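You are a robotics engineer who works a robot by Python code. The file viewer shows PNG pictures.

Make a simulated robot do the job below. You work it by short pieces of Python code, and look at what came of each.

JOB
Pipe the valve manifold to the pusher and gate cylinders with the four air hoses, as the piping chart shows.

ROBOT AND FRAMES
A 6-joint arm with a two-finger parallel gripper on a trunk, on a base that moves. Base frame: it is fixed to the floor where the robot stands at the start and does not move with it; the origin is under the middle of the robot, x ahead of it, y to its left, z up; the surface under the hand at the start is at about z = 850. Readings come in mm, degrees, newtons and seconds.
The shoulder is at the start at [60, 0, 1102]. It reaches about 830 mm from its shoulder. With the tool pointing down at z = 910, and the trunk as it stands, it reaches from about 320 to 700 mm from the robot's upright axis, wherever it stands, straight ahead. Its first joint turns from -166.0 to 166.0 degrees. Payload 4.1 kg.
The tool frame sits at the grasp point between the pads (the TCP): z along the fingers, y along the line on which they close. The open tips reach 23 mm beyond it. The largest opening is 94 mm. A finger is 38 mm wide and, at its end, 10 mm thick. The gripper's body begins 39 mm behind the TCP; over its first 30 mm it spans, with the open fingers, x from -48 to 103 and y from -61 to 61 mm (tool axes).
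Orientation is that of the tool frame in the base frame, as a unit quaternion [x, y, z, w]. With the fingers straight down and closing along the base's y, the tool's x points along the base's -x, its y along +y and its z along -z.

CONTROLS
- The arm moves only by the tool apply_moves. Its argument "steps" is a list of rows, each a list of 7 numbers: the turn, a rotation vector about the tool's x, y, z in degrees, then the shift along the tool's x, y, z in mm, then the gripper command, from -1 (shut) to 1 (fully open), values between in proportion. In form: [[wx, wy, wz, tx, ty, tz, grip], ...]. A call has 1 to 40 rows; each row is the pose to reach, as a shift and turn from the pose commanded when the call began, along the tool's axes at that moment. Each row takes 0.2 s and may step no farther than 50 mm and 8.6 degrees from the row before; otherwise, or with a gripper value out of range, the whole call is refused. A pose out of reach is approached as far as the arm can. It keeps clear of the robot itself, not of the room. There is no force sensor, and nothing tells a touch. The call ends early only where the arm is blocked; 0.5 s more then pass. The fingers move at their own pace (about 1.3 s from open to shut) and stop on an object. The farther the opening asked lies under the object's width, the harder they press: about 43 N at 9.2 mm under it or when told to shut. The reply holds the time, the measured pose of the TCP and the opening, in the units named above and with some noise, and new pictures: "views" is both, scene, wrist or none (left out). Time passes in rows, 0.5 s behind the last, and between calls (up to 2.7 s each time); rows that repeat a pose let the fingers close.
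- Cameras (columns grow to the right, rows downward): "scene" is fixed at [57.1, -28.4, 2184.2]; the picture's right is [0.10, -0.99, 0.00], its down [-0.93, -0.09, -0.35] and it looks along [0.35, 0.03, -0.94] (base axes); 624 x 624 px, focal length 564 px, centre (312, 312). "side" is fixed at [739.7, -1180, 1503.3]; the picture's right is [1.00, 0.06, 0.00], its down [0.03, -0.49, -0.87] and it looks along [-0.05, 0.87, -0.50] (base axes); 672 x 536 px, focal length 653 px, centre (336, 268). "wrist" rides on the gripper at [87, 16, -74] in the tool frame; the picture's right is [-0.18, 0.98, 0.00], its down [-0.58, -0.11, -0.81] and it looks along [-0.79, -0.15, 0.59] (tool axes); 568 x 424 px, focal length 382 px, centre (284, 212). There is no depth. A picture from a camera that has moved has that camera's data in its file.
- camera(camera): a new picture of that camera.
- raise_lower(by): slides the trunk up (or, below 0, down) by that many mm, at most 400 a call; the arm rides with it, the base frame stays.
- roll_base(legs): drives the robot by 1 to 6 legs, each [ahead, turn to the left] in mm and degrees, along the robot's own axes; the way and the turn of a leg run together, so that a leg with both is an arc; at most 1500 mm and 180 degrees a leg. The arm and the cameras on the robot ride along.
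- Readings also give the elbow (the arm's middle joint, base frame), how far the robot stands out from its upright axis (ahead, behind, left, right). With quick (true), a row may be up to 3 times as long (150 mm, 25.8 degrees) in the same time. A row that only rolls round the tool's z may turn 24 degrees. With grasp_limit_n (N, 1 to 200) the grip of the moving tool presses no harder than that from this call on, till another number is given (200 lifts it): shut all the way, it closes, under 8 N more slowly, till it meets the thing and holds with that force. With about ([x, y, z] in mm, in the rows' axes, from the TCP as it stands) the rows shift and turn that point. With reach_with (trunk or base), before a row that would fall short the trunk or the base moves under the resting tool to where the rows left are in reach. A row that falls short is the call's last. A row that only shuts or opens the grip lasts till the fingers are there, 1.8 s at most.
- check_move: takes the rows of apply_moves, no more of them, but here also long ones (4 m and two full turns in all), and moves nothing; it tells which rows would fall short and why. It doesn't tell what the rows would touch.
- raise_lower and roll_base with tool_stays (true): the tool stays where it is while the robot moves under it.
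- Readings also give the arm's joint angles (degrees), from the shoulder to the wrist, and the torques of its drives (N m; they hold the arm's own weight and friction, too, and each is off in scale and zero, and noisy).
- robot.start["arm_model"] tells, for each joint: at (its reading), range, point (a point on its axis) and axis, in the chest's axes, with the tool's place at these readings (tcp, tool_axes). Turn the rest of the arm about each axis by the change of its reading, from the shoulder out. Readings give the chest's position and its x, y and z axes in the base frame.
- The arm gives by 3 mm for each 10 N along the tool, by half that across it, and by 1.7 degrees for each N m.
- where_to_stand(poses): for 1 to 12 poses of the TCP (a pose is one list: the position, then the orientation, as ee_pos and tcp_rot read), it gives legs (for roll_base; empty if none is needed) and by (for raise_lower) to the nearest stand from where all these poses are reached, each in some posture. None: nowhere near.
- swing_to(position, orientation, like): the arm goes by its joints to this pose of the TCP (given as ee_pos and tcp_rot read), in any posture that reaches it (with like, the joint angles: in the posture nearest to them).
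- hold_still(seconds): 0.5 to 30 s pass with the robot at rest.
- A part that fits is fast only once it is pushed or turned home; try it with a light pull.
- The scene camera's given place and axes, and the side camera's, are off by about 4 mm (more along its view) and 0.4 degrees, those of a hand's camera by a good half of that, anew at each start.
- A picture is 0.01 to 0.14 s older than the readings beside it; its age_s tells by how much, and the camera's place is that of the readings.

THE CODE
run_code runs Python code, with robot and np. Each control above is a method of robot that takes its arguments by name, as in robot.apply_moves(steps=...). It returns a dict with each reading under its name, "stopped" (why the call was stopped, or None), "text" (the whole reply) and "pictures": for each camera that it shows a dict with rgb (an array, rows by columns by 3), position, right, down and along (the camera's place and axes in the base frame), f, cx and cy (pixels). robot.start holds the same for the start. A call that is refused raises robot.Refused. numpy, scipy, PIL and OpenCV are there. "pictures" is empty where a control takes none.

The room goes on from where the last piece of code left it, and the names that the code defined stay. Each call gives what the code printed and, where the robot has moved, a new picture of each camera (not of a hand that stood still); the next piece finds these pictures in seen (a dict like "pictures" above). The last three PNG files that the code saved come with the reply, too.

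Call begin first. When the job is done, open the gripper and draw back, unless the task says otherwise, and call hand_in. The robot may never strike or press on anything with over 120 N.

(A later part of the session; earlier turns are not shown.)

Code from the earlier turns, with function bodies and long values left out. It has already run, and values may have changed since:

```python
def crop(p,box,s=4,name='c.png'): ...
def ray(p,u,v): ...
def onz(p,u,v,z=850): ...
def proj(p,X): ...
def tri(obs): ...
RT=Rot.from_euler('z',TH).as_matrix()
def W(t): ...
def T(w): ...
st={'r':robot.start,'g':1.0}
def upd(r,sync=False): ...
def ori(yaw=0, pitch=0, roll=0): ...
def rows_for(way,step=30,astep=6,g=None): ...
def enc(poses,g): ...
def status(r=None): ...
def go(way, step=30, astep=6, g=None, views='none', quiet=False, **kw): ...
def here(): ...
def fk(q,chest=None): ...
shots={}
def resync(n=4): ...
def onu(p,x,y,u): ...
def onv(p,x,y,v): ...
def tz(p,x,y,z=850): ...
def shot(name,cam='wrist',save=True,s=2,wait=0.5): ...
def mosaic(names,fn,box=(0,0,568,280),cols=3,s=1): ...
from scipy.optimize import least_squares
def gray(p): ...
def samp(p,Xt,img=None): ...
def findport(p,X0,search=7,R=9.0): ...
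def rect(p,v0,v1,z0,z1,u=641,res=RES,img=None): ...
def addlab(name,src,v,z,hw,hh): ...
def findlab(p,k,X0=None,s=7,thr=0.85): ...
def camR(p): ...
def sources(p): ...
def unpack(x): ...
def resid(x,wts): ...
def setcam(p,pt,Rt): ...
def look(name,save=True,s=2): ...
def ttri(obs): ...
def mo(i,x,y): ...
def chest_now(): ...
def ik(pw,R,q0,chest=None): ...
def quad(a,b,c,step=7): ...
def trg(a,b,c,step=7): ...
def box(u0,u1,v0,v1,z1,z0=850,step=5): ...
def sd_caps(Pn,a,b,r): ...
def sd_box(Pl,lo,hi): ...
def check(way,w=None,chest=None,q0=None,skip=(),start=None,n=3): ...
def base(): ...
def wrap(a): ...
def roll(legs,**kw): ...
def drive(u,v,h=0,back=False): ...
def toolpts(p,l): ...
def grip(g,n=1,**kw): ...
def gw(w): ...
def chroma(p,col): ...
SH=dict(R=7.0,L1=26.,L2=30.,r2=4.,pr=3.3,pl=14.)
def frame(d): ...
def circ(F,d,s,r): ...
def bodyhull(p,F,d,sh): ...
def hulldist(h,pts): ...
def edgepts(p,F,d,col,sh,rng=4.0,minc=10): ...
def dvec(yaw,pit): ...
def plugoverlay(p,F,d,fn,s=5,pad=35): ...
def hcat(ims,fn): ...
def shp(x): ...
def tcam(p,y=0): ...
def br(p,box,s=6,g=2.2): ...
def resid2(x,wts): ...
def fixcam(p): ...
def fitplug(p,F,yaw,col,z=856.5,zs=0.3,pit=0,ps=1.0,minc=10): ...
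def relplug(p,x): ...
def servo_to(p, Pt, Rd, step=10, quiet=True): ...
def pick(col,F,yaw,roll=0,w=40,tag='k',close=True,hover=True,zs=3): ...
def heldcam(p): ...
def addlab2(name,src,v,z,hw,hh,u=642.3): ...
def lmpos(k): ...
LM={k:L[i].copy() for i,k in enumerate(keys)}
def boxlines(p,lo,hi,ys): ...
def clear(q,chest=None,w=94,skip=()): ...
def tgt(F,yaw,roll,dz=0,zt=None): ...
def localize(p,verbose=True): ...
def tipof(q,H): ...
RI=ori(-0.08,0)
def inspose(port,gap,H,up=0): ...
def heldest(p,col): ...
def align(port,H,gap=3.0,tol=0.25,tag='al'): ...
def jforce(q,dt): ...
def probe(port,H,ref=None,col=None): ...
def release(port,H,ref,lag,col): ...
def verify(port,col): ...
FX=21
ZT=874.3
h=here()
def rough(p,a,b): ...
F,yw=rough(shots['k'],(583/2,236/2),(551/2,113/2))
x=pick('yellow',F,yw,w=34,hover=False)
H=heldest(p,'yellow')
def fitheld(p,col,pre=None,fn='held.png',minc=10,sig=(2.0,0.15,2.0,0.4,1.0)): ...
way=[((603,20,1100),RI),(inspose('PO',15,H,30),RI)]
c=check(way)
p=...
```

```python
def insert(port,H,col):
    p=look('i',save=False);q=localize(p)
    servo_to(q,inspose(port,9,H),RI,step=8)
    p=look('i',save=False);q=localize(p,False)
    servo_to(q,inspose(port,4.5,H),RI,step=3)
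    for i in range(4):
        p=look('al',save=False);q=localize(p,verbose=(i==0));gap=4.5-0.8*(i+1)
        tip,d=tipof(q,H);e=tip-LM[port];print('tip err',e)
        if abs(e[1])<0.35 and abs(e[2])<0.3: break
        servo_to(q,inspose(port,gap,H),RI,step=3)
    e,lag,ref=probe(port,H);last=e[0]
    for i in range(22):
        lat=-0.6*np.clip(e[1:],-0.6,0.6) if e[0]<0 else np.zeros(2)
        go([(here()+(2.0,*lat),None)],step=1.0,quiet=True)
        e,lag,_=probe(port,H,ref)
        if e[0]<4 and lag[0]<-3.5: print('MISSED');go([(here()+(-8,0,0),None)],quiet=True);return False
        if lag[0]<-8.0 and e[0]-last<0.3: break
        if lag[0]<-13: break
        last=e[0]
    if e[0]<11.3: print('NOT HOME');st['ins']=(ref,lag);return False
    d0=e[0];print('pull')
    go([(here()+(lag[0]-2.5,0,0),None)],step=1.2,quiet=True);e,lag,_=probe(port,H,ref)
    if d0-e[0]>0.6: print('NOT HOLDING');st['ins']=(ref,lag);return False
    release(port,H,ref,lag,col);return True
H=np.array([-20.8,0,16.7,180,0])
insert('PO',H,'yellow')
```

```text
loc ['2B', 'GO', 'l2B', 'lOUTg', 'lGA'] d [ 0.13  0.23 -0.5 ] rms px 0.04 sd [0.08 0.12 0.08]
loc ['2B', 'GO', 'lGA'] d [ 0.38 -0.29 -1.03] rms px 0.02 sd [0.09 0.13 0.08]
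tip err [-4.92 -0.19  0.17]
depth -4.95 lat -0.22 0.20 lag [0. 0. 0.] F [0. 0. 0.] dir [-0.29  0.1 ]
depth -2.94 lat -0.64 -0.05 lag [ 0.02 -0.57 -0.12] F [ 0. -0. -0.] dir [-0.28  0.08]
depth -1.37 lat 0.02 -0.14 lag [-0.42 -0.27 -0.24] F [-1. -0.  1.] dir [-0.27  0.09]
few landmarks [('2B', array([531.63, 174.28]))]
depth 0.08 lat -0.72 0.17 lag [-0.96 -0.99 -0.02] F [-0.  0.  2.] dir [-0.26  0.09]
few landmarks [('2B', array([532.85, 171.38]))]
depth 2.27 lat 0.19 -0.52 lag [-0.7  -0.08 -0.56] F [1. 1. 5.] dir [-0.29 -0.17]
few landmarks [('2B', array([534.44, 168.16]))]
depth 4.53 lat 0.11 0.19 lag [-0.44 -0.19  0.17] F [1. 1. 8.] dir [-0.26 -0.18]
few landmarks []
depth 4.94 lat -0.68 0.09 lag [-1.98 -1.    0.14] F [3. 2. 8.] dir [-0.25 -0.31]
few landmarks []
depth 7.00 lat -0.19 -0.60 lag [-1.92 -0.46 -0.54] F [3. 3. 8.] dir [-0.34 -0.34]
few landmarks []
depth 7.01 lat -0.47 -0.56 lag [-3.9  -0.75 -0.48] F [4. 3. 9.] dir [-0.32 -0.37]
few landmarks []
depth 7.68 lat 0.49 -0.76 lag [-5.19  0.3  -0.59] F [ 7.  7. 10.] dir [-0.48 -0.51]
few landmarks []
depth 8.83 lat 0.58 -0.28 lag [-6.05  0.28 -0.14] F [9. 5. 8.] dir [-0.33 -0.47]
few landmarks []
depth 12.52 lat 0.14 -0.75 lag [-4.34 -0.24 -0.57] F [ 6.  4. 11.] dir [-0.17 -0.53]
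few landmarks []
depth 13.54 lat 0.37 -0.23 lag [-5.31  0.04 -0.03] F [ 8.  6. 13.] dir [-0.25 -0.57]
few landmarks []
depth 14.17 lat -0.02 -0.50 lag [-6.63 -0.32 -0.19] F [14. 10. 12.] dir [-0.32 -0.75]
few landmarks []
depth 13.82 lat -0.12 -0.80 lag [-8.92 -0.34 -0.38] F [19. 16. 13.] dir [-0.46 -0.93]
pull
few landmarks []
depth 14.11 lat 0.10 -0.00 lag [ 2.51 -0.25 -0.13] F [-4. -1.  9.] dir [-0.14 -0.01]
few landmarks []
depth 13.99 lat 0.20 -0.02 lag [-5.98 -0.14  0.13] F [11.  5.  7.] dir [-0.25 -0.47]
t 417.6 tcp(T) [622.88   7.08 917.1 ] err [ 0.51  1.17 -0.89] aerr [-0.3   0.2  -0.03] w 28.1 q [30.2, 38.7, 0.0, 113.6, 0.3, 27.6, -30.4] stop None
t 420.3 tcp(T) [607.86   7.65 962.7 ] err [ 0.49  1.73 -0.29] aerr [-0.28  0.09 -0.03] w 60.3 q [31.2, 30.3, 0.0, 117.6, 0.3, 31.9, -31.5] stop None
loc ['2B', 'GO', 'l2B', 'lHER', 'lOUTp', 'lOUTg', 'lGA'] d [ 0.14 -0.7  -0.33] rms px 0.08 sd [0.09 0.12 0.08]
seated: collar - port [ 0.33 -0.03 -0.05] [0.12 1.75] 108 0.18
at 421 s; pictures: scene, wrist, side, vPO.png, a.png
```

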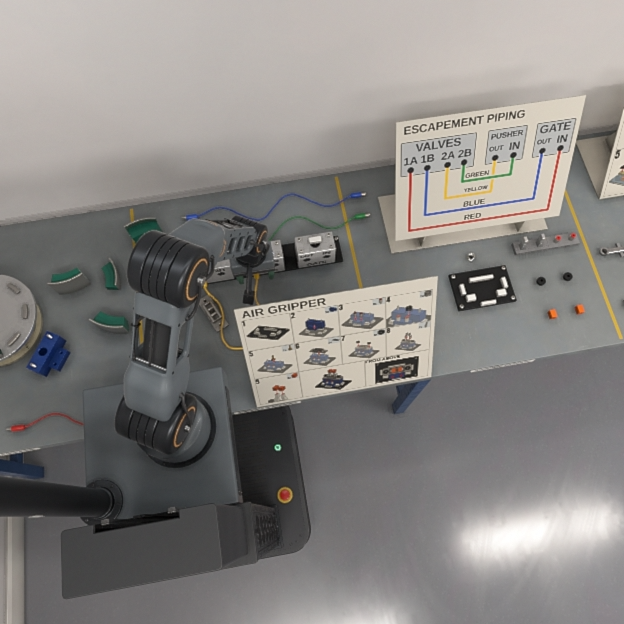

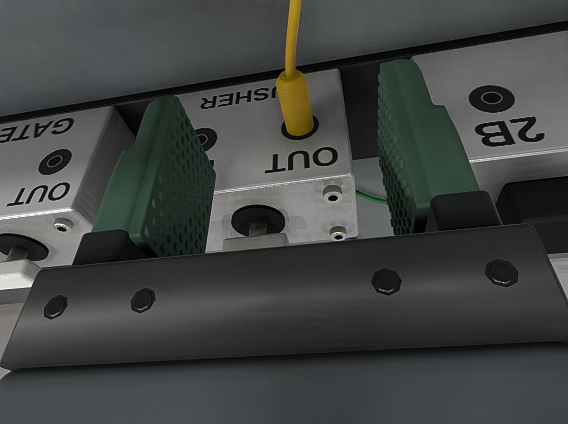

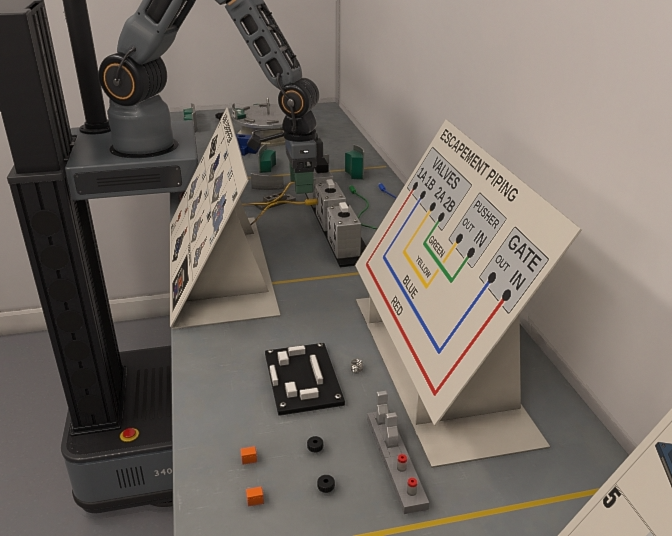

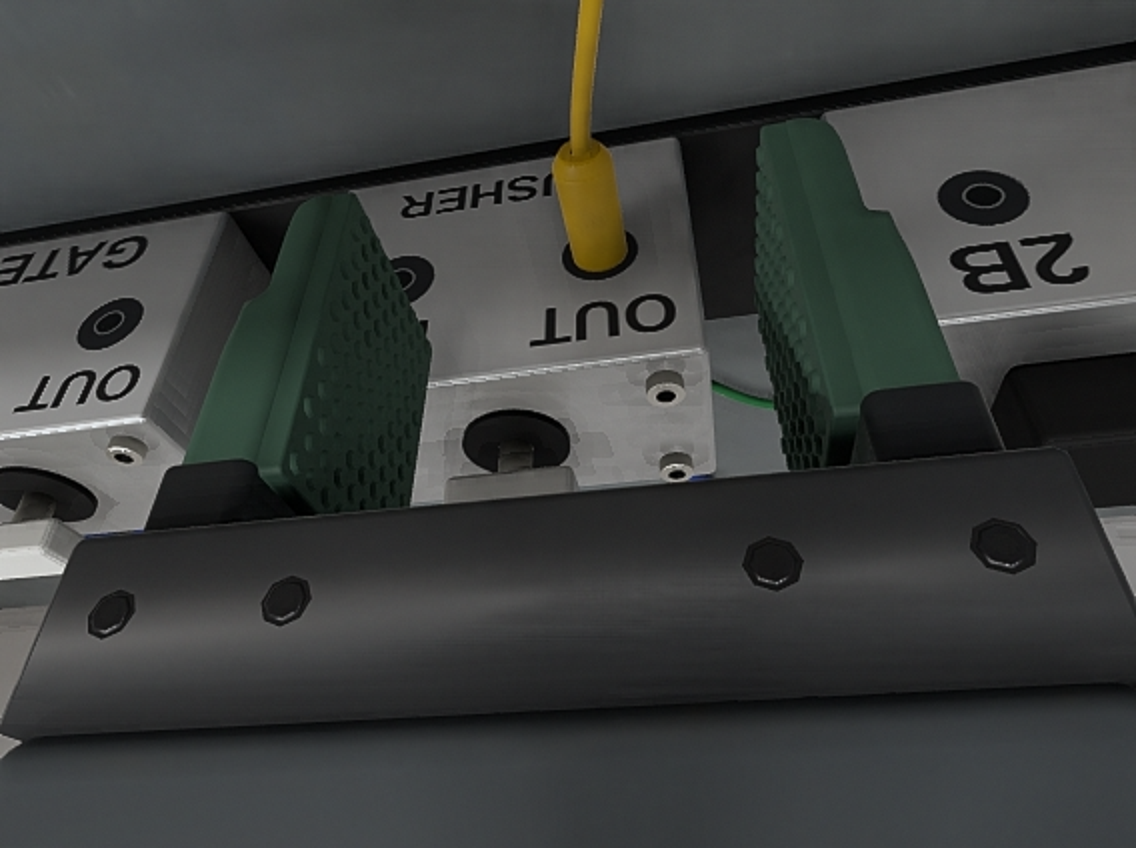

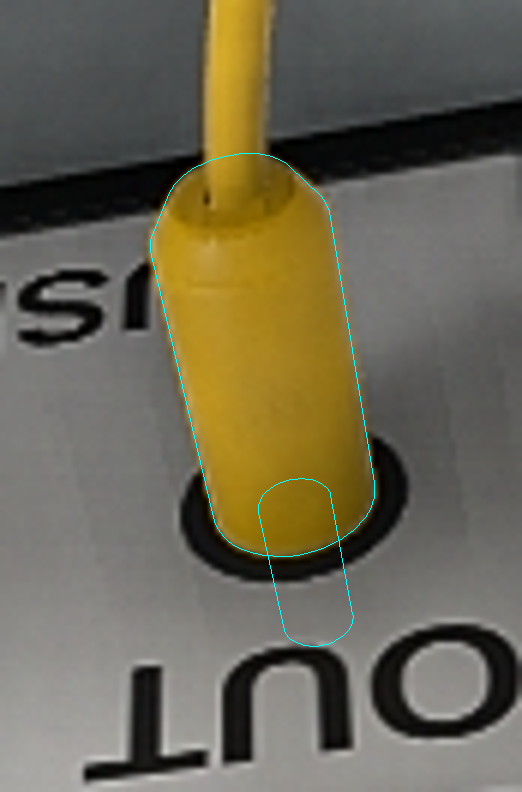

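```python
def faceu(v): return 642.55+0.0014*(v-7)
def addsmall(name,src,v,z,hw=6.5,hh=8):
    addlab2(name,src,v,z,hw,hh,u=faceu(v));LM[name]=np.array([faceu(v),v,z])
for i,v in enumerate((190,176,162,148,141)): addsmall('sV%d'%i,'c3',v,871.5,hh=7)
for i,v in enumerate((5,-8,-22,-36,-42)): addsmall('sP%d'%i,'d2',v,871.5,hh=7)
for i,v in enumerate((-129,-142,-154,-166)): addsmall('sG%d'%i,'d1',v,872,hh=7.5)
addsmall('s1a','c2',243,921.5);addsmall('s1b','c3',199,921.5);addsmall('s1c','c3',186,921.5);addsmall('s2a','c3',144,921.5);addsmall('s2b','c3',131,921.5)
addsmall('s2c','c9',99,921.5);addsmall('s2d','c9',86,921.5)
addsmall('sO1','d4',17,922.5,hh=7);addsmall('sO2','d4',-3,922.5,hh=7);addsmall('sO3','d0',-112,922.5,hh=7);addsmall('sO4','d0',-133,922.5,hh=7)
for n in ('i1','i0','vPO'): localize(shots[n])
localize(shots['pr'])
way=[((612,40,1030),ori(0,0)),((680,120,1060),ori(45,0)),((770,120,1010),ori(90,-10))]
c=check(way+[tgt((766,168),90,0,30),tgt((766,168),90,0)],w=40)
if c[1]<1: go(way,g=gw(40));look('k')
```

```text
loc ['2B', 'GO', 'l2B', 'lOUTg', 'lGA', 'sG0', 'sG1', 'sG2', 's2c', 's2d', 'sO3', 'sO4'] d [ 0.16  0.23 -0.53] rms px 0.06 sd [0.07 0.1  0.07]
loc ['1A', '1B', 'PO', 'lA', 'l1B', 'lVAL', 'lHER', 'lPUS', 'lOUTp', 'sV0', 'sV1', 'sP0', 'sP1', 'sP2', 'sP3', 'sP4', 's1b', 's1c', 'sO1', 'sO2'] d [ 0.13  0.05 -0.78] rms px 0.04 sd [0.06 0.07 0.06]
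loc ['2B', 'GO', 'l2B', 'lHER', 'lOUTp', 'lOUTg', 'lGA', 'sP2', 'sP3', 'sP4', 'sG0', 'sG1', 'sG2', 's2c', 's2d', 'sO1', 'sO2', 'sO3', 'sO4'] d [ 0.19 -0.61 -0.36] rms px 0.09 sd [0.06 0.06 0.05]
few landmarks [('sP4', array([183.8, 144.3]))]
ik err 0.0 dq 5 q [  8.  55.   0.  89.   0.  36. -98.] [(10, 'rail', 'body', [766.0, 147.0, 889.0]), (38, 'board', 'cam', [610.0, 23.0, 996.0]), (42, 'greenB', 'body', [766.0, 147.0, 874.0])]
t 425.0 tcp(T) [ 771.38  122.63 1008.9 ] err [ 1.38  2.63 -1.1 ] aerr [-0.02  0.07 -0.08] w 40.4 q [6.9, 39.6, 0.0, 90.3, -13.2, 49.7, -88.5] stop None
at 426 s; pictures: scene, wrist, side, k.png
```

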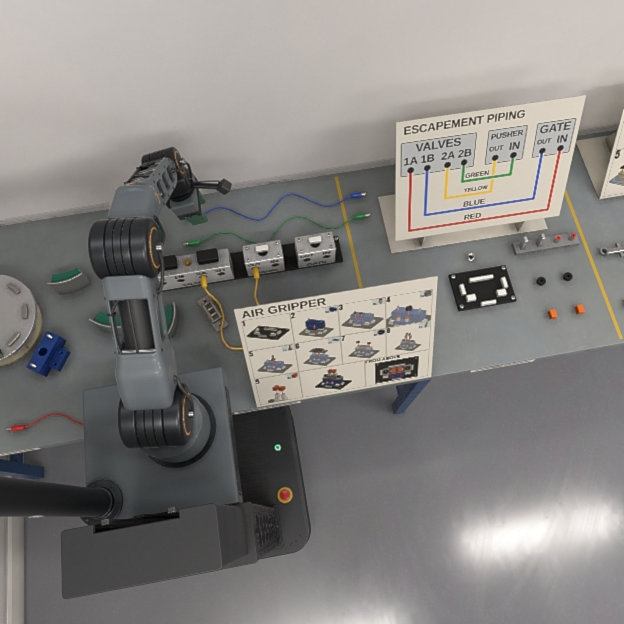

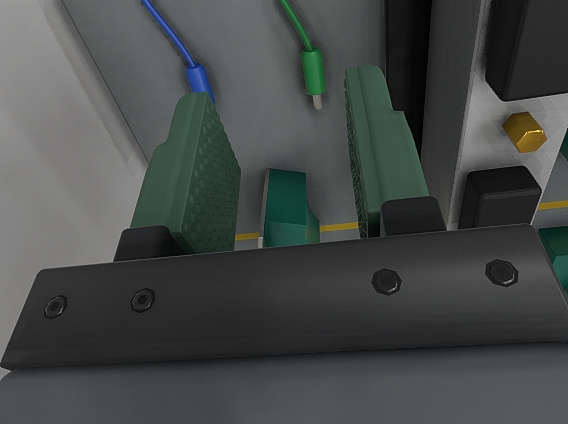

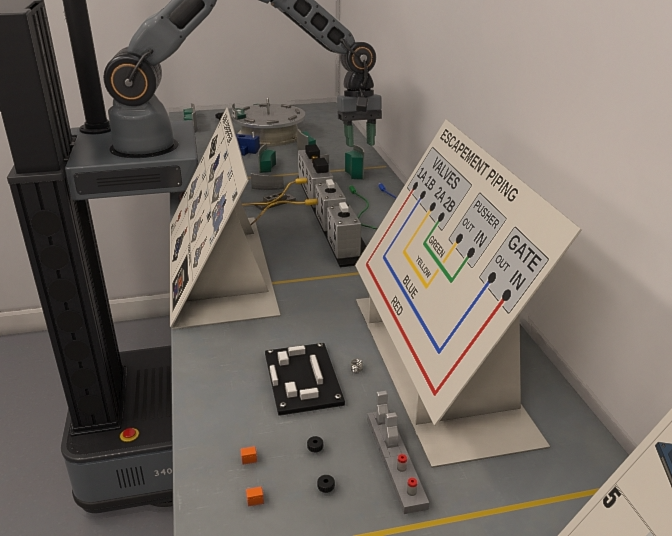

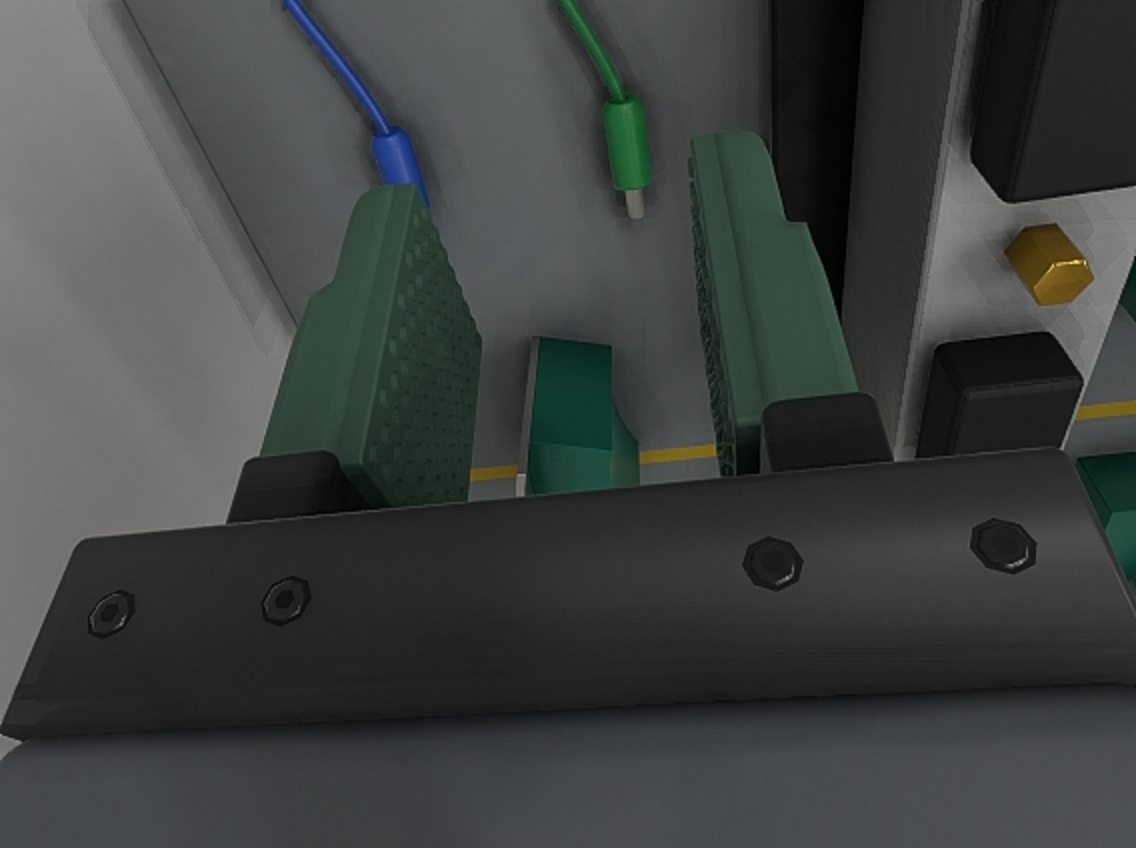

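```python
p=shots['k'];print('manifold back top',tz(p,945/2,130/2,935),'greenB',tz(p,532/2,337/2),tz(p,611/2,345/2))
def pick(col,F,yaw,roll=0,w=40,tag='k',close=True,hover=True,zs=3):
    x=np.r_[np.array(F,float)[:2],856.5,yaw,0]
    def target(x,dz):
        Rd=ori(x[3],0,roll);Rt=RT.T@Rd
        return x[:3]+Rt@[FX,0,-(ZT-856.5)]-Rt[:,2]*dz,Rd
    if hover: go([target(x,30)],g=gw(w),quiet=True,step=15)
    ims=[]
    for i,dz in enumerate((7,0,0,0,0)):
        p=look(tag+str(i),save=False)
        x,n,e=fitplug(p,x[:2],x[3],col,zs=zs);a,b=relplug(p,x);print('plug',x,n,round(e,2),'in tool',a,b)
        ims.append(plugoverlay(p,x[:3],dvec(*x[3:5]),None,s=4,pad=15))
        if n<50 or e>0.45 or abs(x[2]-856.5)>2.7: hcat(ims,'pick.png');raise RuntimeError('bad fit')
        d=a-[-FX,0,ZT-856.5]
        if i>=2 and (i==4 or(abs(d[0])<0.9 and abs(d[1])<1.5 and abs(d[2])<0.8)): break
        servo_to(p,*target(x,dz))
    hcat(ims,'pick.png');st['pre']=(a,b)
    if close: grip(gw(17));grip(-1,2)
    return x
F,yw=rough(p,(632/2,183/2),(620/2,103/2));x,n,e=fitplug(p,F,yw,'green',zs=1);print(x,n,e)
c=check([tgt(x[:2],x[3],2,30),tgt(x[:2],x[3],2)],w=34)
if c[0]>=8:
    x=pick('green',x[:2],x[3],roll=2,w=34)
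    go([(here()+(2,0,15),None)],step=5,quiet=True)
    p=look('h6',save=False);fitheld(p,'green')
```

```text
manifold back top [692.77 131.06 935.  ] greenB [813.79 234.7  850.  ] [782.22 244.01 850.  ]
[763.95 170.59 856.45  89.71   0.01] 79 0.17757515472152363
ik err 0.0 dq 3 q [  7.  56.   0.  88.  -0.  38. -97.] [(10, 'rail', 'body', [765.0, 150.0, 889.0]), (39, 'greenB', 'body', [764.0, 150.0, 874.0]), (90, 'wall', 'body', [769.0, 126.0, 989.0])]
plug [763.99 169.3  857.28  90.1    0.27] 125 0.2 in tool [-18.26   0.64  48.19] [-1.    0.01 -0.  ]
plug [764.23 170.06 858.17  89.95   0.13] 125 0.2 in tool [-22.47  -0.85  24.65] [-1. -0. -0.]
plug [763.76 169.14 857.69  89.88  -0.07] 130 0.19 in tool [-20.23   0.61  16.9 ] [-1. -0.  0.]
plug [764.05 169.43 857.65  89.79   0.14] 129 0.2 in tool [-21.03  -0.41  17.64] [-1.    0.   -0.01]
t 432.4 tcp(T) [764.17 148.62 875.2 ] err [-0.01  0.93  0.15] aerr [-0.05  0.18  0.31] w 17.4 q [7.2, 55.6, 0.0, 87.8, -1.0, 38.6, -96.1] stop None
t 433.4 tcp(T) [764.17 148.62 875.1 ] err [-0.01  0.93  0.05] aerr [-0.05  0.18  0.31] w 11.4 q [7.2, 55.7, 0.0, 87.8, -1.0, 38.6, -96.1] stop None
held [-21.06   0.03  17.44 180.07  -0.25] 15 0.21 tip [-34.26   0.02  17.38]
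at 435 s; pictures: scene, wrist, side, pick.png, held.png
```

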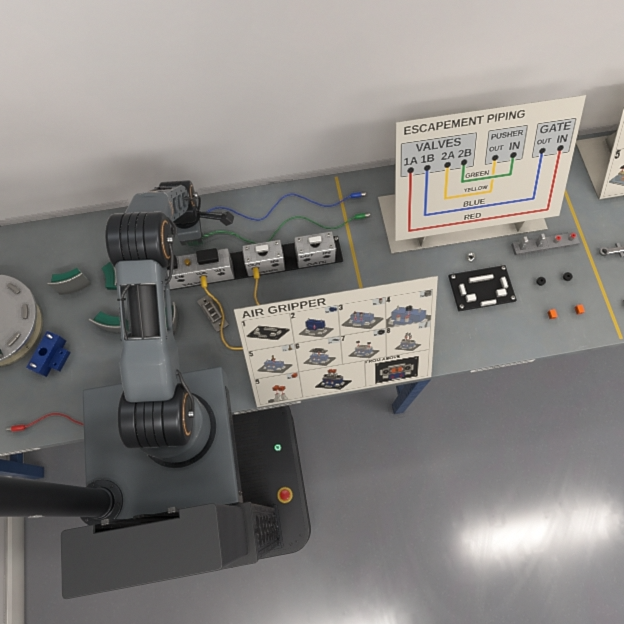

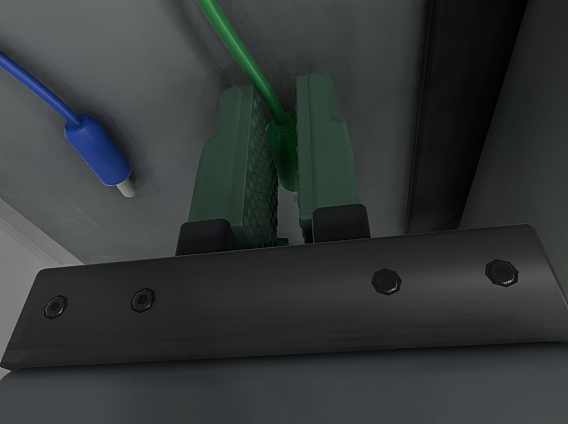

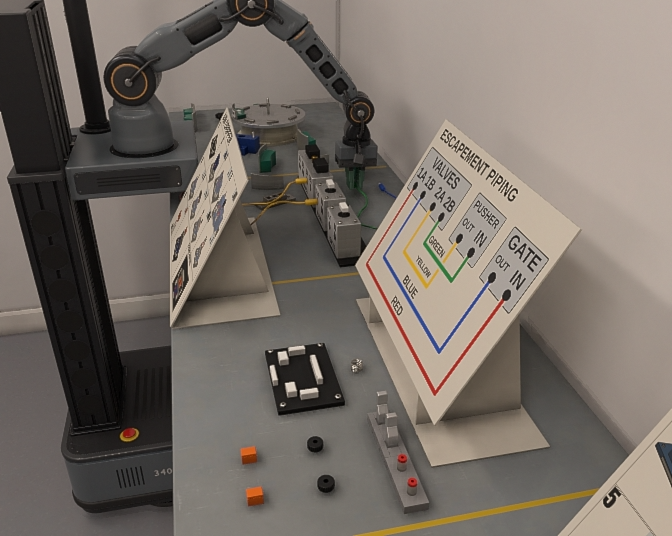

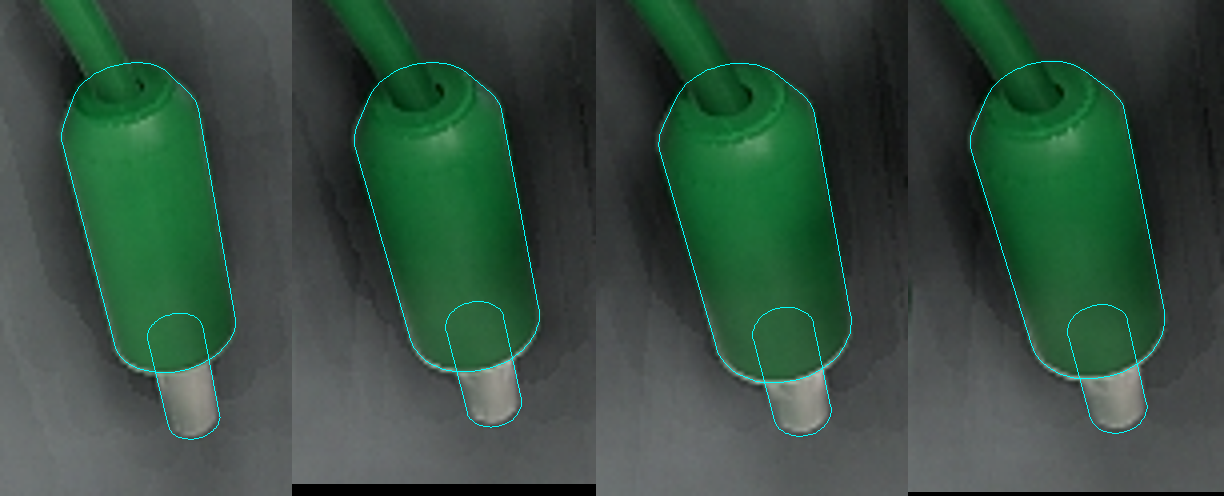

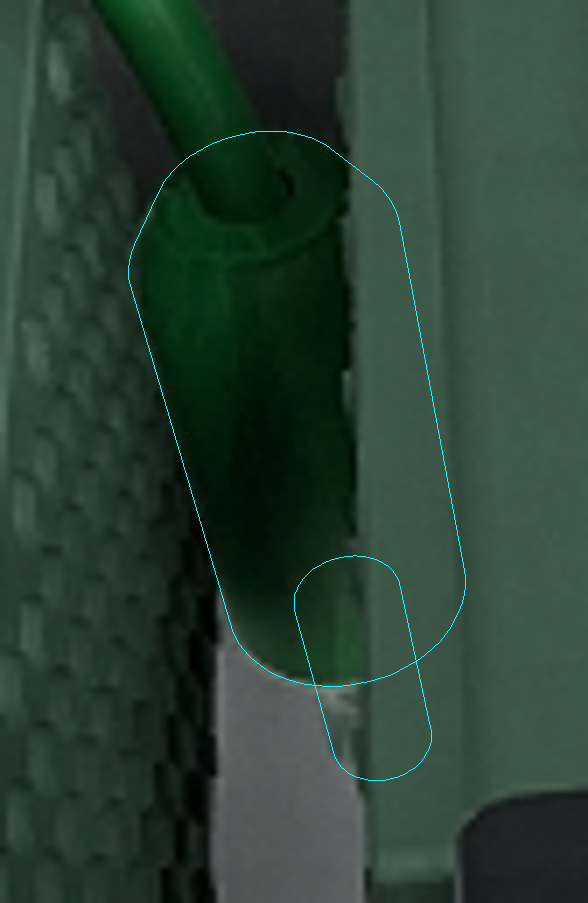

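```python
way=[((775,140,960),ori(90,0,0)),((778,110,1050),None),((778,40,1200),ori(85,0,-10)),((775,-10,1340),ori(80,0,-30)),((755,0,1480),ori(70,0,-42))]
c=check(way+[((610,-50,1480),ori(50,0,-35)),((600,-300,1410),ori(40,0,-38))])
if c[0]>=8 and c[1]<1:
    go(way,step=14);upd(robot.hold_still(seconds=1.5))
```

```text
ik err 0.0 dq 8 q [ 59.  34.   0.  35.   6.  74. -98.] [(26, 'rail', 'body', [769.0, 145.0, 913.0]), (65, 'greenB', 'body', [769.0, 145.0, 913.0]), (82, 'wall', 'body', [778.0, 110.0, 1050.0])]
t 445.7 tcp(T) [ 756.79    1.35 1480.3 ] err [1.79 1.35 0.3 ] aerr [ 0.15 -0.02  0.35] w 11.4 q [24.5, 15.8, 0.0, 50.9, 3.3, 71.2, -94.2] stop None
at 448 s; pictures: scene, wrist, side
```

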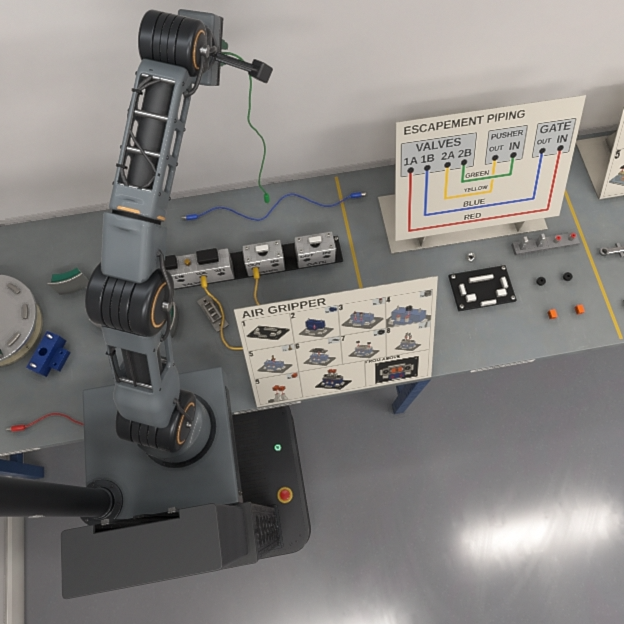

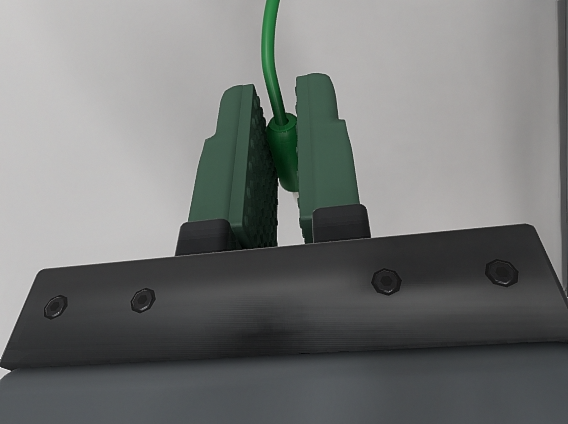

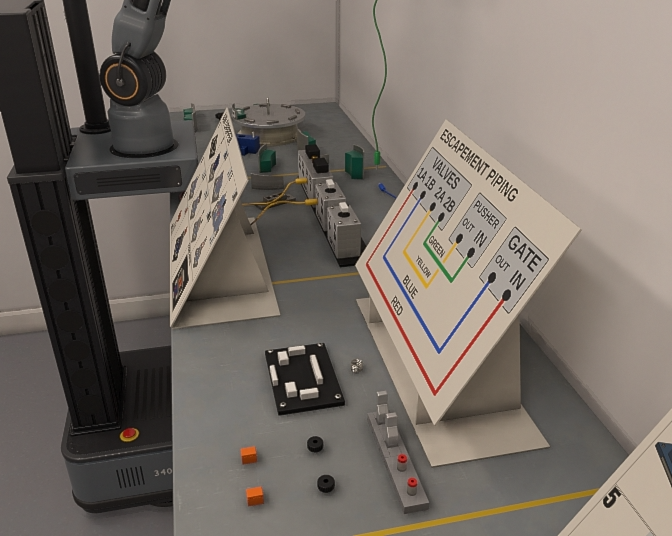

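```python
go([((610,-50,1480),ori(55,0,-35)),((600,-300,1410),ori(55,0,-38))],step=10);upd(robot.hold_still(seconds=1.5))
way=[((600,-305,1355),ori(55,0,-36)),((600,-250,1315),ori(55,0,-30)),((600,-160,1240),ori(55,0,-20)),((602,-70,1140),ori(50,0,-10)),((603,20,1050),ori(30,0,0))]
c=check(way)
if c[0]>=12 and c[1]<1: go(way,step=12)
```

```text
t 457.1 tcp(T) [ 600.27 -299.25 1411.9 ] err [0.27 0.75 1.9 ] aerr [-0.04 -0.14  0.07] w 11.4 q [61.5, 38.2, 0.0, 27.2, 16.3, 80.2, -114.4] stop None
ik err 0.0 dq 8 q [ 30.  17.   0. 118.  -0.  44. -60.] [(27, 'board', 'cam', [603.0, 20.0, 1050.0]), (79, 'rail', 'fing', [603.0, 20.0, 1050.0]), (166, 'gray', 'fing', [603.0, 20.0, 1050.0])]
t 470.5 tcp(T) [ 602.48   22.3  1049.9 ] err [-0.52  2.3  -0.1 ] aerr [-0.11 -0.04 -0.01] w 11.4 q [29.7, 17.1, 0.0, 118.5, -0.1, 44.5, -59.7] stop None
at 471 s; pictures: scene, wrist, side
```

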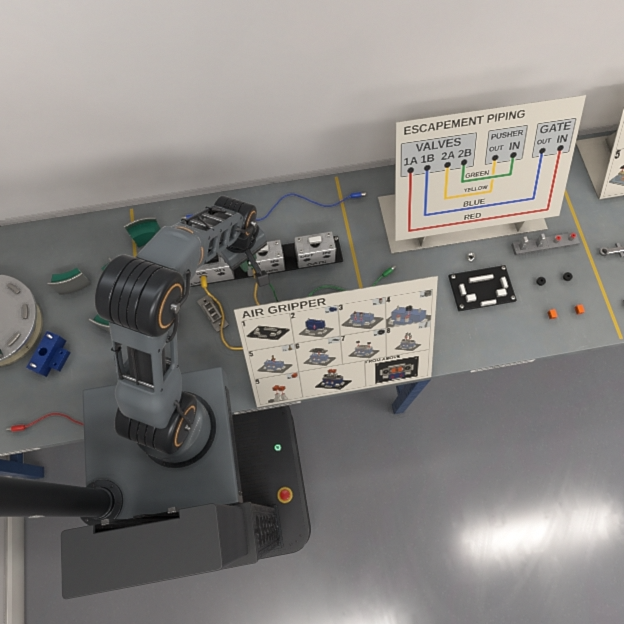

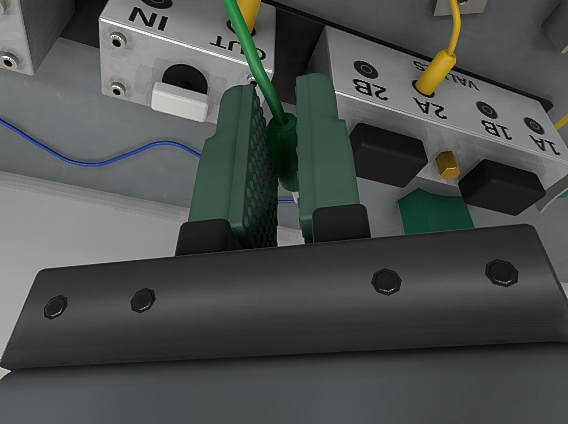

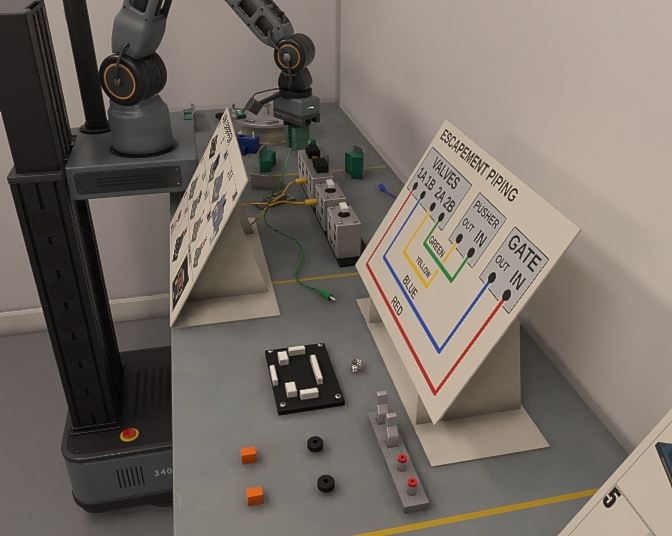

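```python
H=np.array([-21.1,0,17.6,180,0])
way=[((602,70,1000),ori(10,0)),(inspose('2B',15,H,30),RI)]
c=check(way)
go(way,step=12);p=look('i2');q=localize(p);fitheld(p,'green',minc=6)
```

```text
ik err 0.0 dq 9 q [ 21.  27.   0. 128.   0.  25. -21.] [(24, 'board', 'cam', [603.0, 37.0, 1033.0]), (28, 'rail', 'fing', [596.0, 85.0, 965.0]), (57, 'gray', 'fing', [593.0, 92.0, 948.0])]
t 473.8 tcp(T) [594.92  93.13 947.5 ] err [ 1.54  0.9  -0.58] aerr [0.11 0.02 0.18] w 11.4 q [20.1, 27.4, 0.0, 128.0, -0.2, 24.7, -19.8] stop None
loc ['1B', 'PI', 'l2A', 'lVAL', 'lIN', 'lOUTp', 'sV0', 'sV1', 'sV2', 'sP0', 'sP3', 'sP4', 's1c', 's2a', 's2b', 'sO1', 'sO2'] d [ 0.02 -0.33 -0.32] rms px 0.05 sd [0.05 0.06 0.05]
held [-21.3    0.    17.63 180.29  -0.64] 65 0.21 tip [-34.5   -0.06  17.49]
at 474 s; pictures: scene, wrist, side, i2.png, held.png
```

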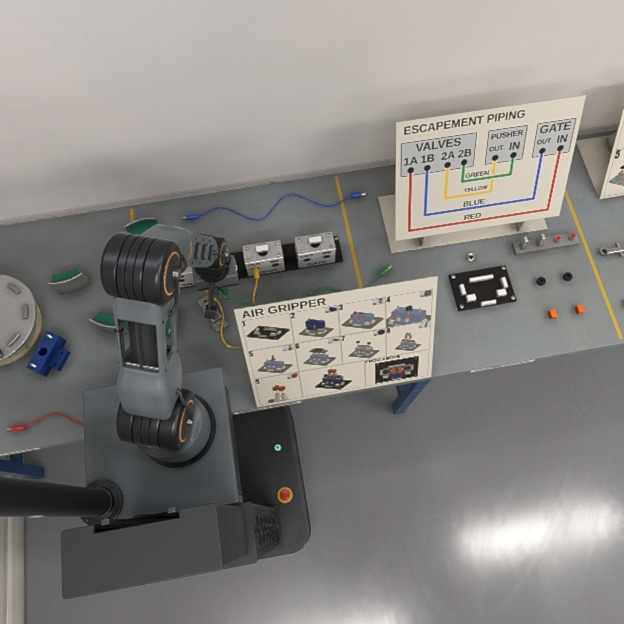

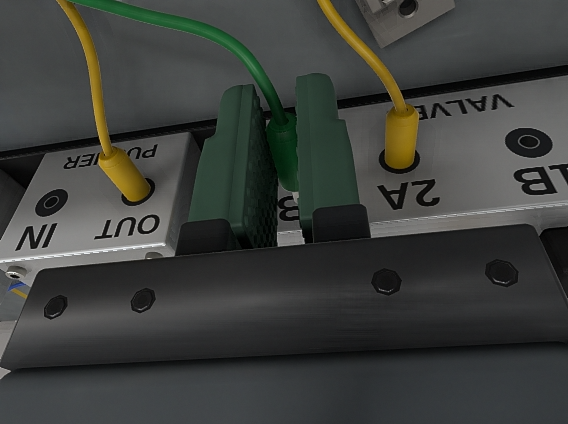

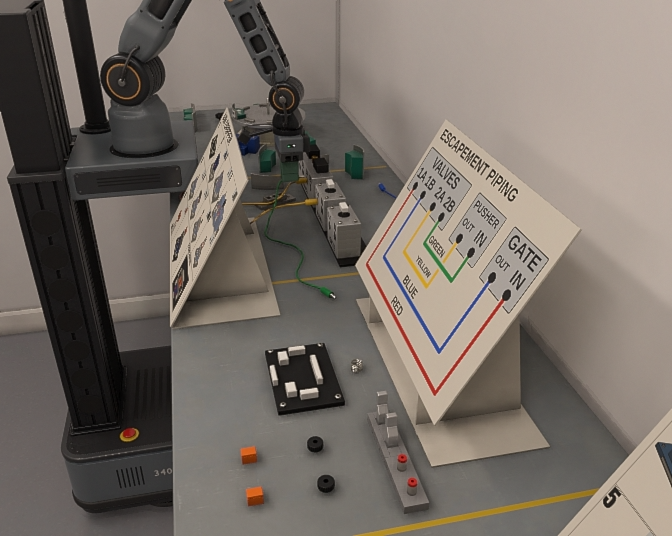

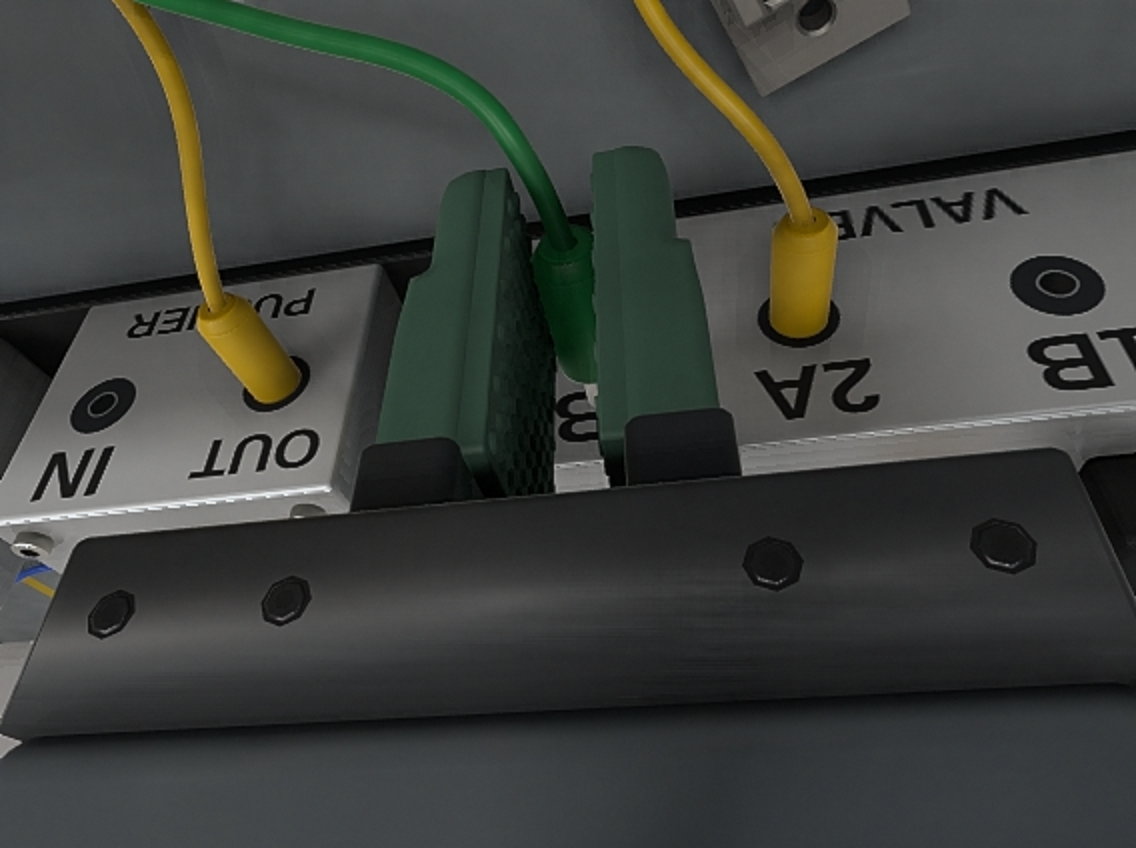

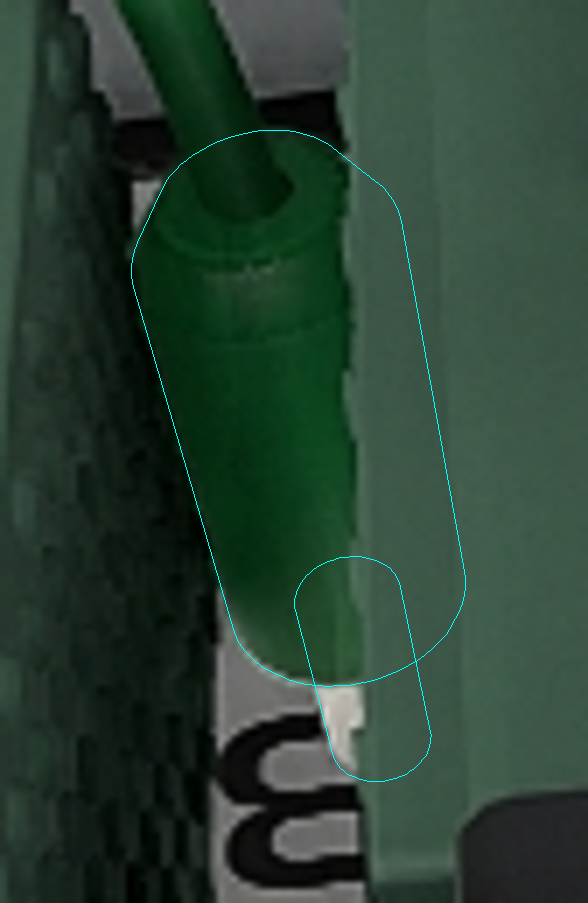

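```python
H=np.array([-21.2,0,17.6,180,0])
insert('2B',H,'green')
```

```text
loc ['1B', 'PI', 'l2A', 'lVAL', 'lIN', 'lOUTp', 'sV0', 'sV1', 'sV2', 'sP0', 'sP3', 'sP4', 's1c', 's2a', 's2b', 'sO1', 'sO2'] d [ 0.05 -0.36 -0.32] rms px 0.05 sd [0.05 0.06 0.05]
loc ['lVAL', 'sV0', 'sV1', 'sV2', 'sP0', 'sP3', 'sP4'] d [ 0.27 -0.56 -0.55] rms px 0.06 sd [0.08 0.13 0.07]
tip err [-4.38  0.18  0.37]
tip err [-3.39 -0.37  0.34]
tip err [-3.16  0.53  0.33]
tip err [-1.21 -0.23 -0.09]
depth -1.21 lat -0.22 -0.07 lag [0. 0. 0.] F [0. 0. 0.] dir [-0.18 -0.16]
depth -0.22 lat -0.40 -1.17 lag [-1.   -0.31 -1.13] F [-1.  1.  2.] dir [-0.18 -0.18]
depth 1.94 lat 0.11 -0.17 lag [-0.84 -0.01 -0.48] F [ 1.  2. -1.] dir [-0.23 -0.19]
depth 2.97 lat 0.11 -0.29 lag [-1.82 -0.04 -0.62] F [ 2.  1. -3.] dir [-0.18 -0.17]
depth 4.57 lat 0.12 -0.16 lag [-2.14  0.02 -0.34] F [4. 4. 1.] dir [-0.27 -0.41]
depth 7.00 lat 0.11 -0.15 lag [-1.78  0.02 -0.46] F [ 4.  4. -2.] dir [-0.26 -0.2 ]
depth 7.66 lat 0.11 -0.15 lag [-3.09  0.04 -0.41] F [ 6.  5. -2.] dir [-0.31 -0.28]
depth 8.27 lat 0.12 -0.14 lag [-4.36  0.06 -0.17] F [7. 7. 5.] dir [-0.37 -0.67]
depth 8.86 lat 0.11 -0.14 lag [-5.73  0.04 -0.08] F [8. 7. 5.] dir [-0.36 -0.8 ]
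depth 12.19 lat 0.06 -0.06 lag [-4.44 -0.05 -0.07] F [7. 5. 5.] dir [-0.28 -0.69]
depth 13.21 lat 0.07 -0.11 lag [-5.4   0.07 -0.08] F [10. 10.  5.] dir [-0.43 -0.75]
depth 13.23 lat 0.07 -0.15 lag [-7.3   0.02  0.02] F [12. 10.  7.] dir [-0.38 -0.99]
depth 13.23 lat 0.08 -0.16 lag [-9.28  0.04  0.05] F [14. 12.  8.] dir [-0.4  -1.06]
pull
depth 13.17 lat 0.07 0.02 lag [ 2.07 -0.08 -0.48] F [-4. -1. -1.] dir [-0.14  0.13]
depth 13.21 lat 0.05 -0.12 lag [-5.67 -0.04 -0.05] F [9. 7. 6.] dir [-0.32 -0.81]
t 502.7 tcp(T) [620.41  92.79 918.9 ] err [-0.48  1.3   0.95] aerr [0.05 0.17 0.34] w 28.5 q [18.6, 34.9, 0.0, 121.7, -0.5, 23.7, -18.0] stop None
t 505.5 tcp(T) [605.82  93.43 961.2 ] err [-0.07  1.94 -1.75] aerr [0.05 0.17 0.34] w 60.4 q [19.4, 26.1, 0.0, 125.7, -0.4, 28.5, -18.9] stop None
loc ['1B', 'PI', 'l2B', 'lVAL', 'lIN', 'sV0', 'sV1', 'sV2', 'sP3', 'sP4', 's1c', 's2c', 's2d'] d [ 0.55 -0.55 -0.17] rms px 0.04 sd [0.06 0.06 0.05]
seated: collar - port [ 0.19  0.08 -0.02] [-0.34  1.34] 107 0.19
at 506 s; pictures: scene, wrist, side, v2B.png, a.png
```

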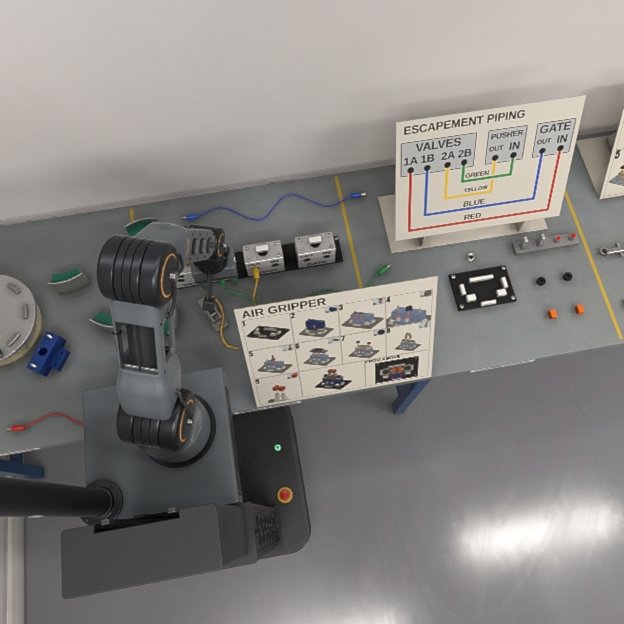

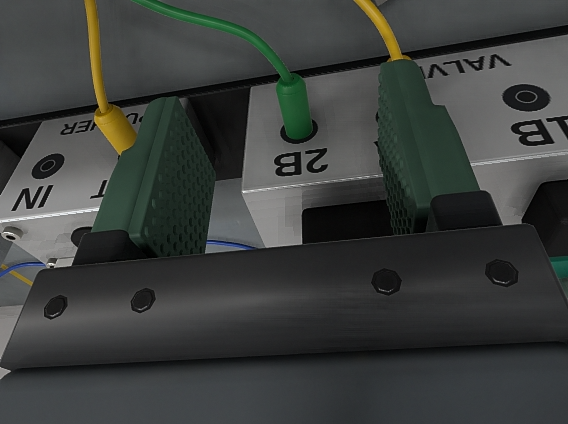

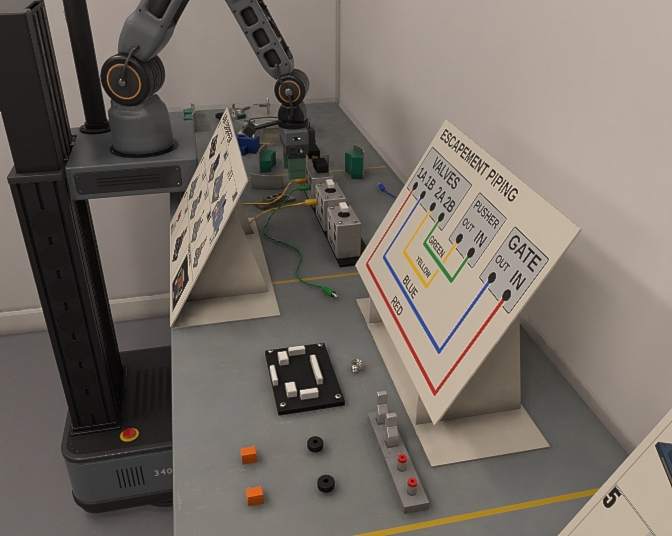

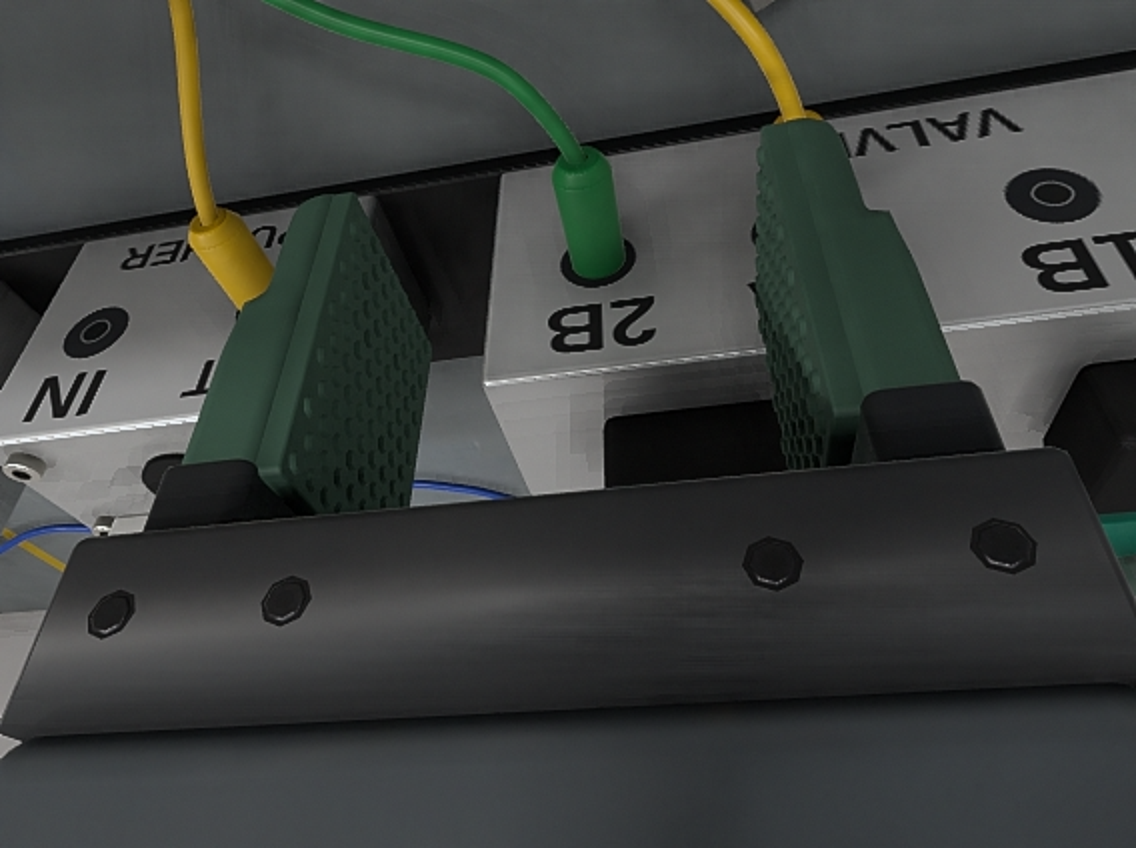

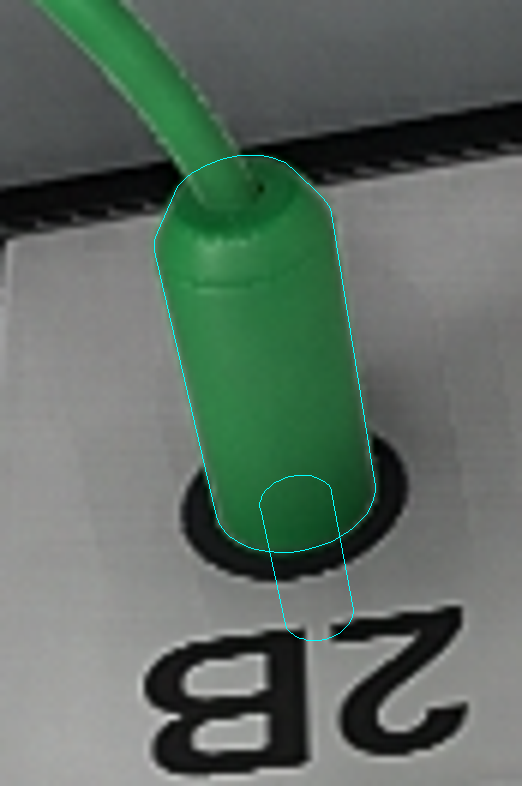

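```python
D=seen['side'];F,yw=rough(D,(331,295),(321,290));print(F,yw)
way=[((605,70,1010),ori(-10,0)),((600,-100,1010),ori(-50,0)),((592,-255,975),ori(-60,0))]
c=check(way)
if c[0]>10 and c[1]<1: go(way);look('k')
```

```text
[ 603.46 -328.85  856.5 ] -55.769101191787406
ik err 0.0 dq 6 q [55. 54.  0. 71.  0. 56.  5.] [(23, 'rail', 'fing', [597.0, -166.0, 995.0]), (37, 'board', 'cam', [604.0, 21.0, 1010.0]), (78, 'chart', 'body', [592.0, -255.0, 975.0])]
t 509.5 tcp(T) [ 591.67 -254.13  973.8 ] err [-0.33  0.87 -1.2 ] aerr [-0.08  0.4   0.05] w 60.4 q [55.2, 53.4, 0.0, 71.1, 0.2, 55.9, 4.7] stop None
at 510 s; pictures: scene, wrist, side, k.png
```

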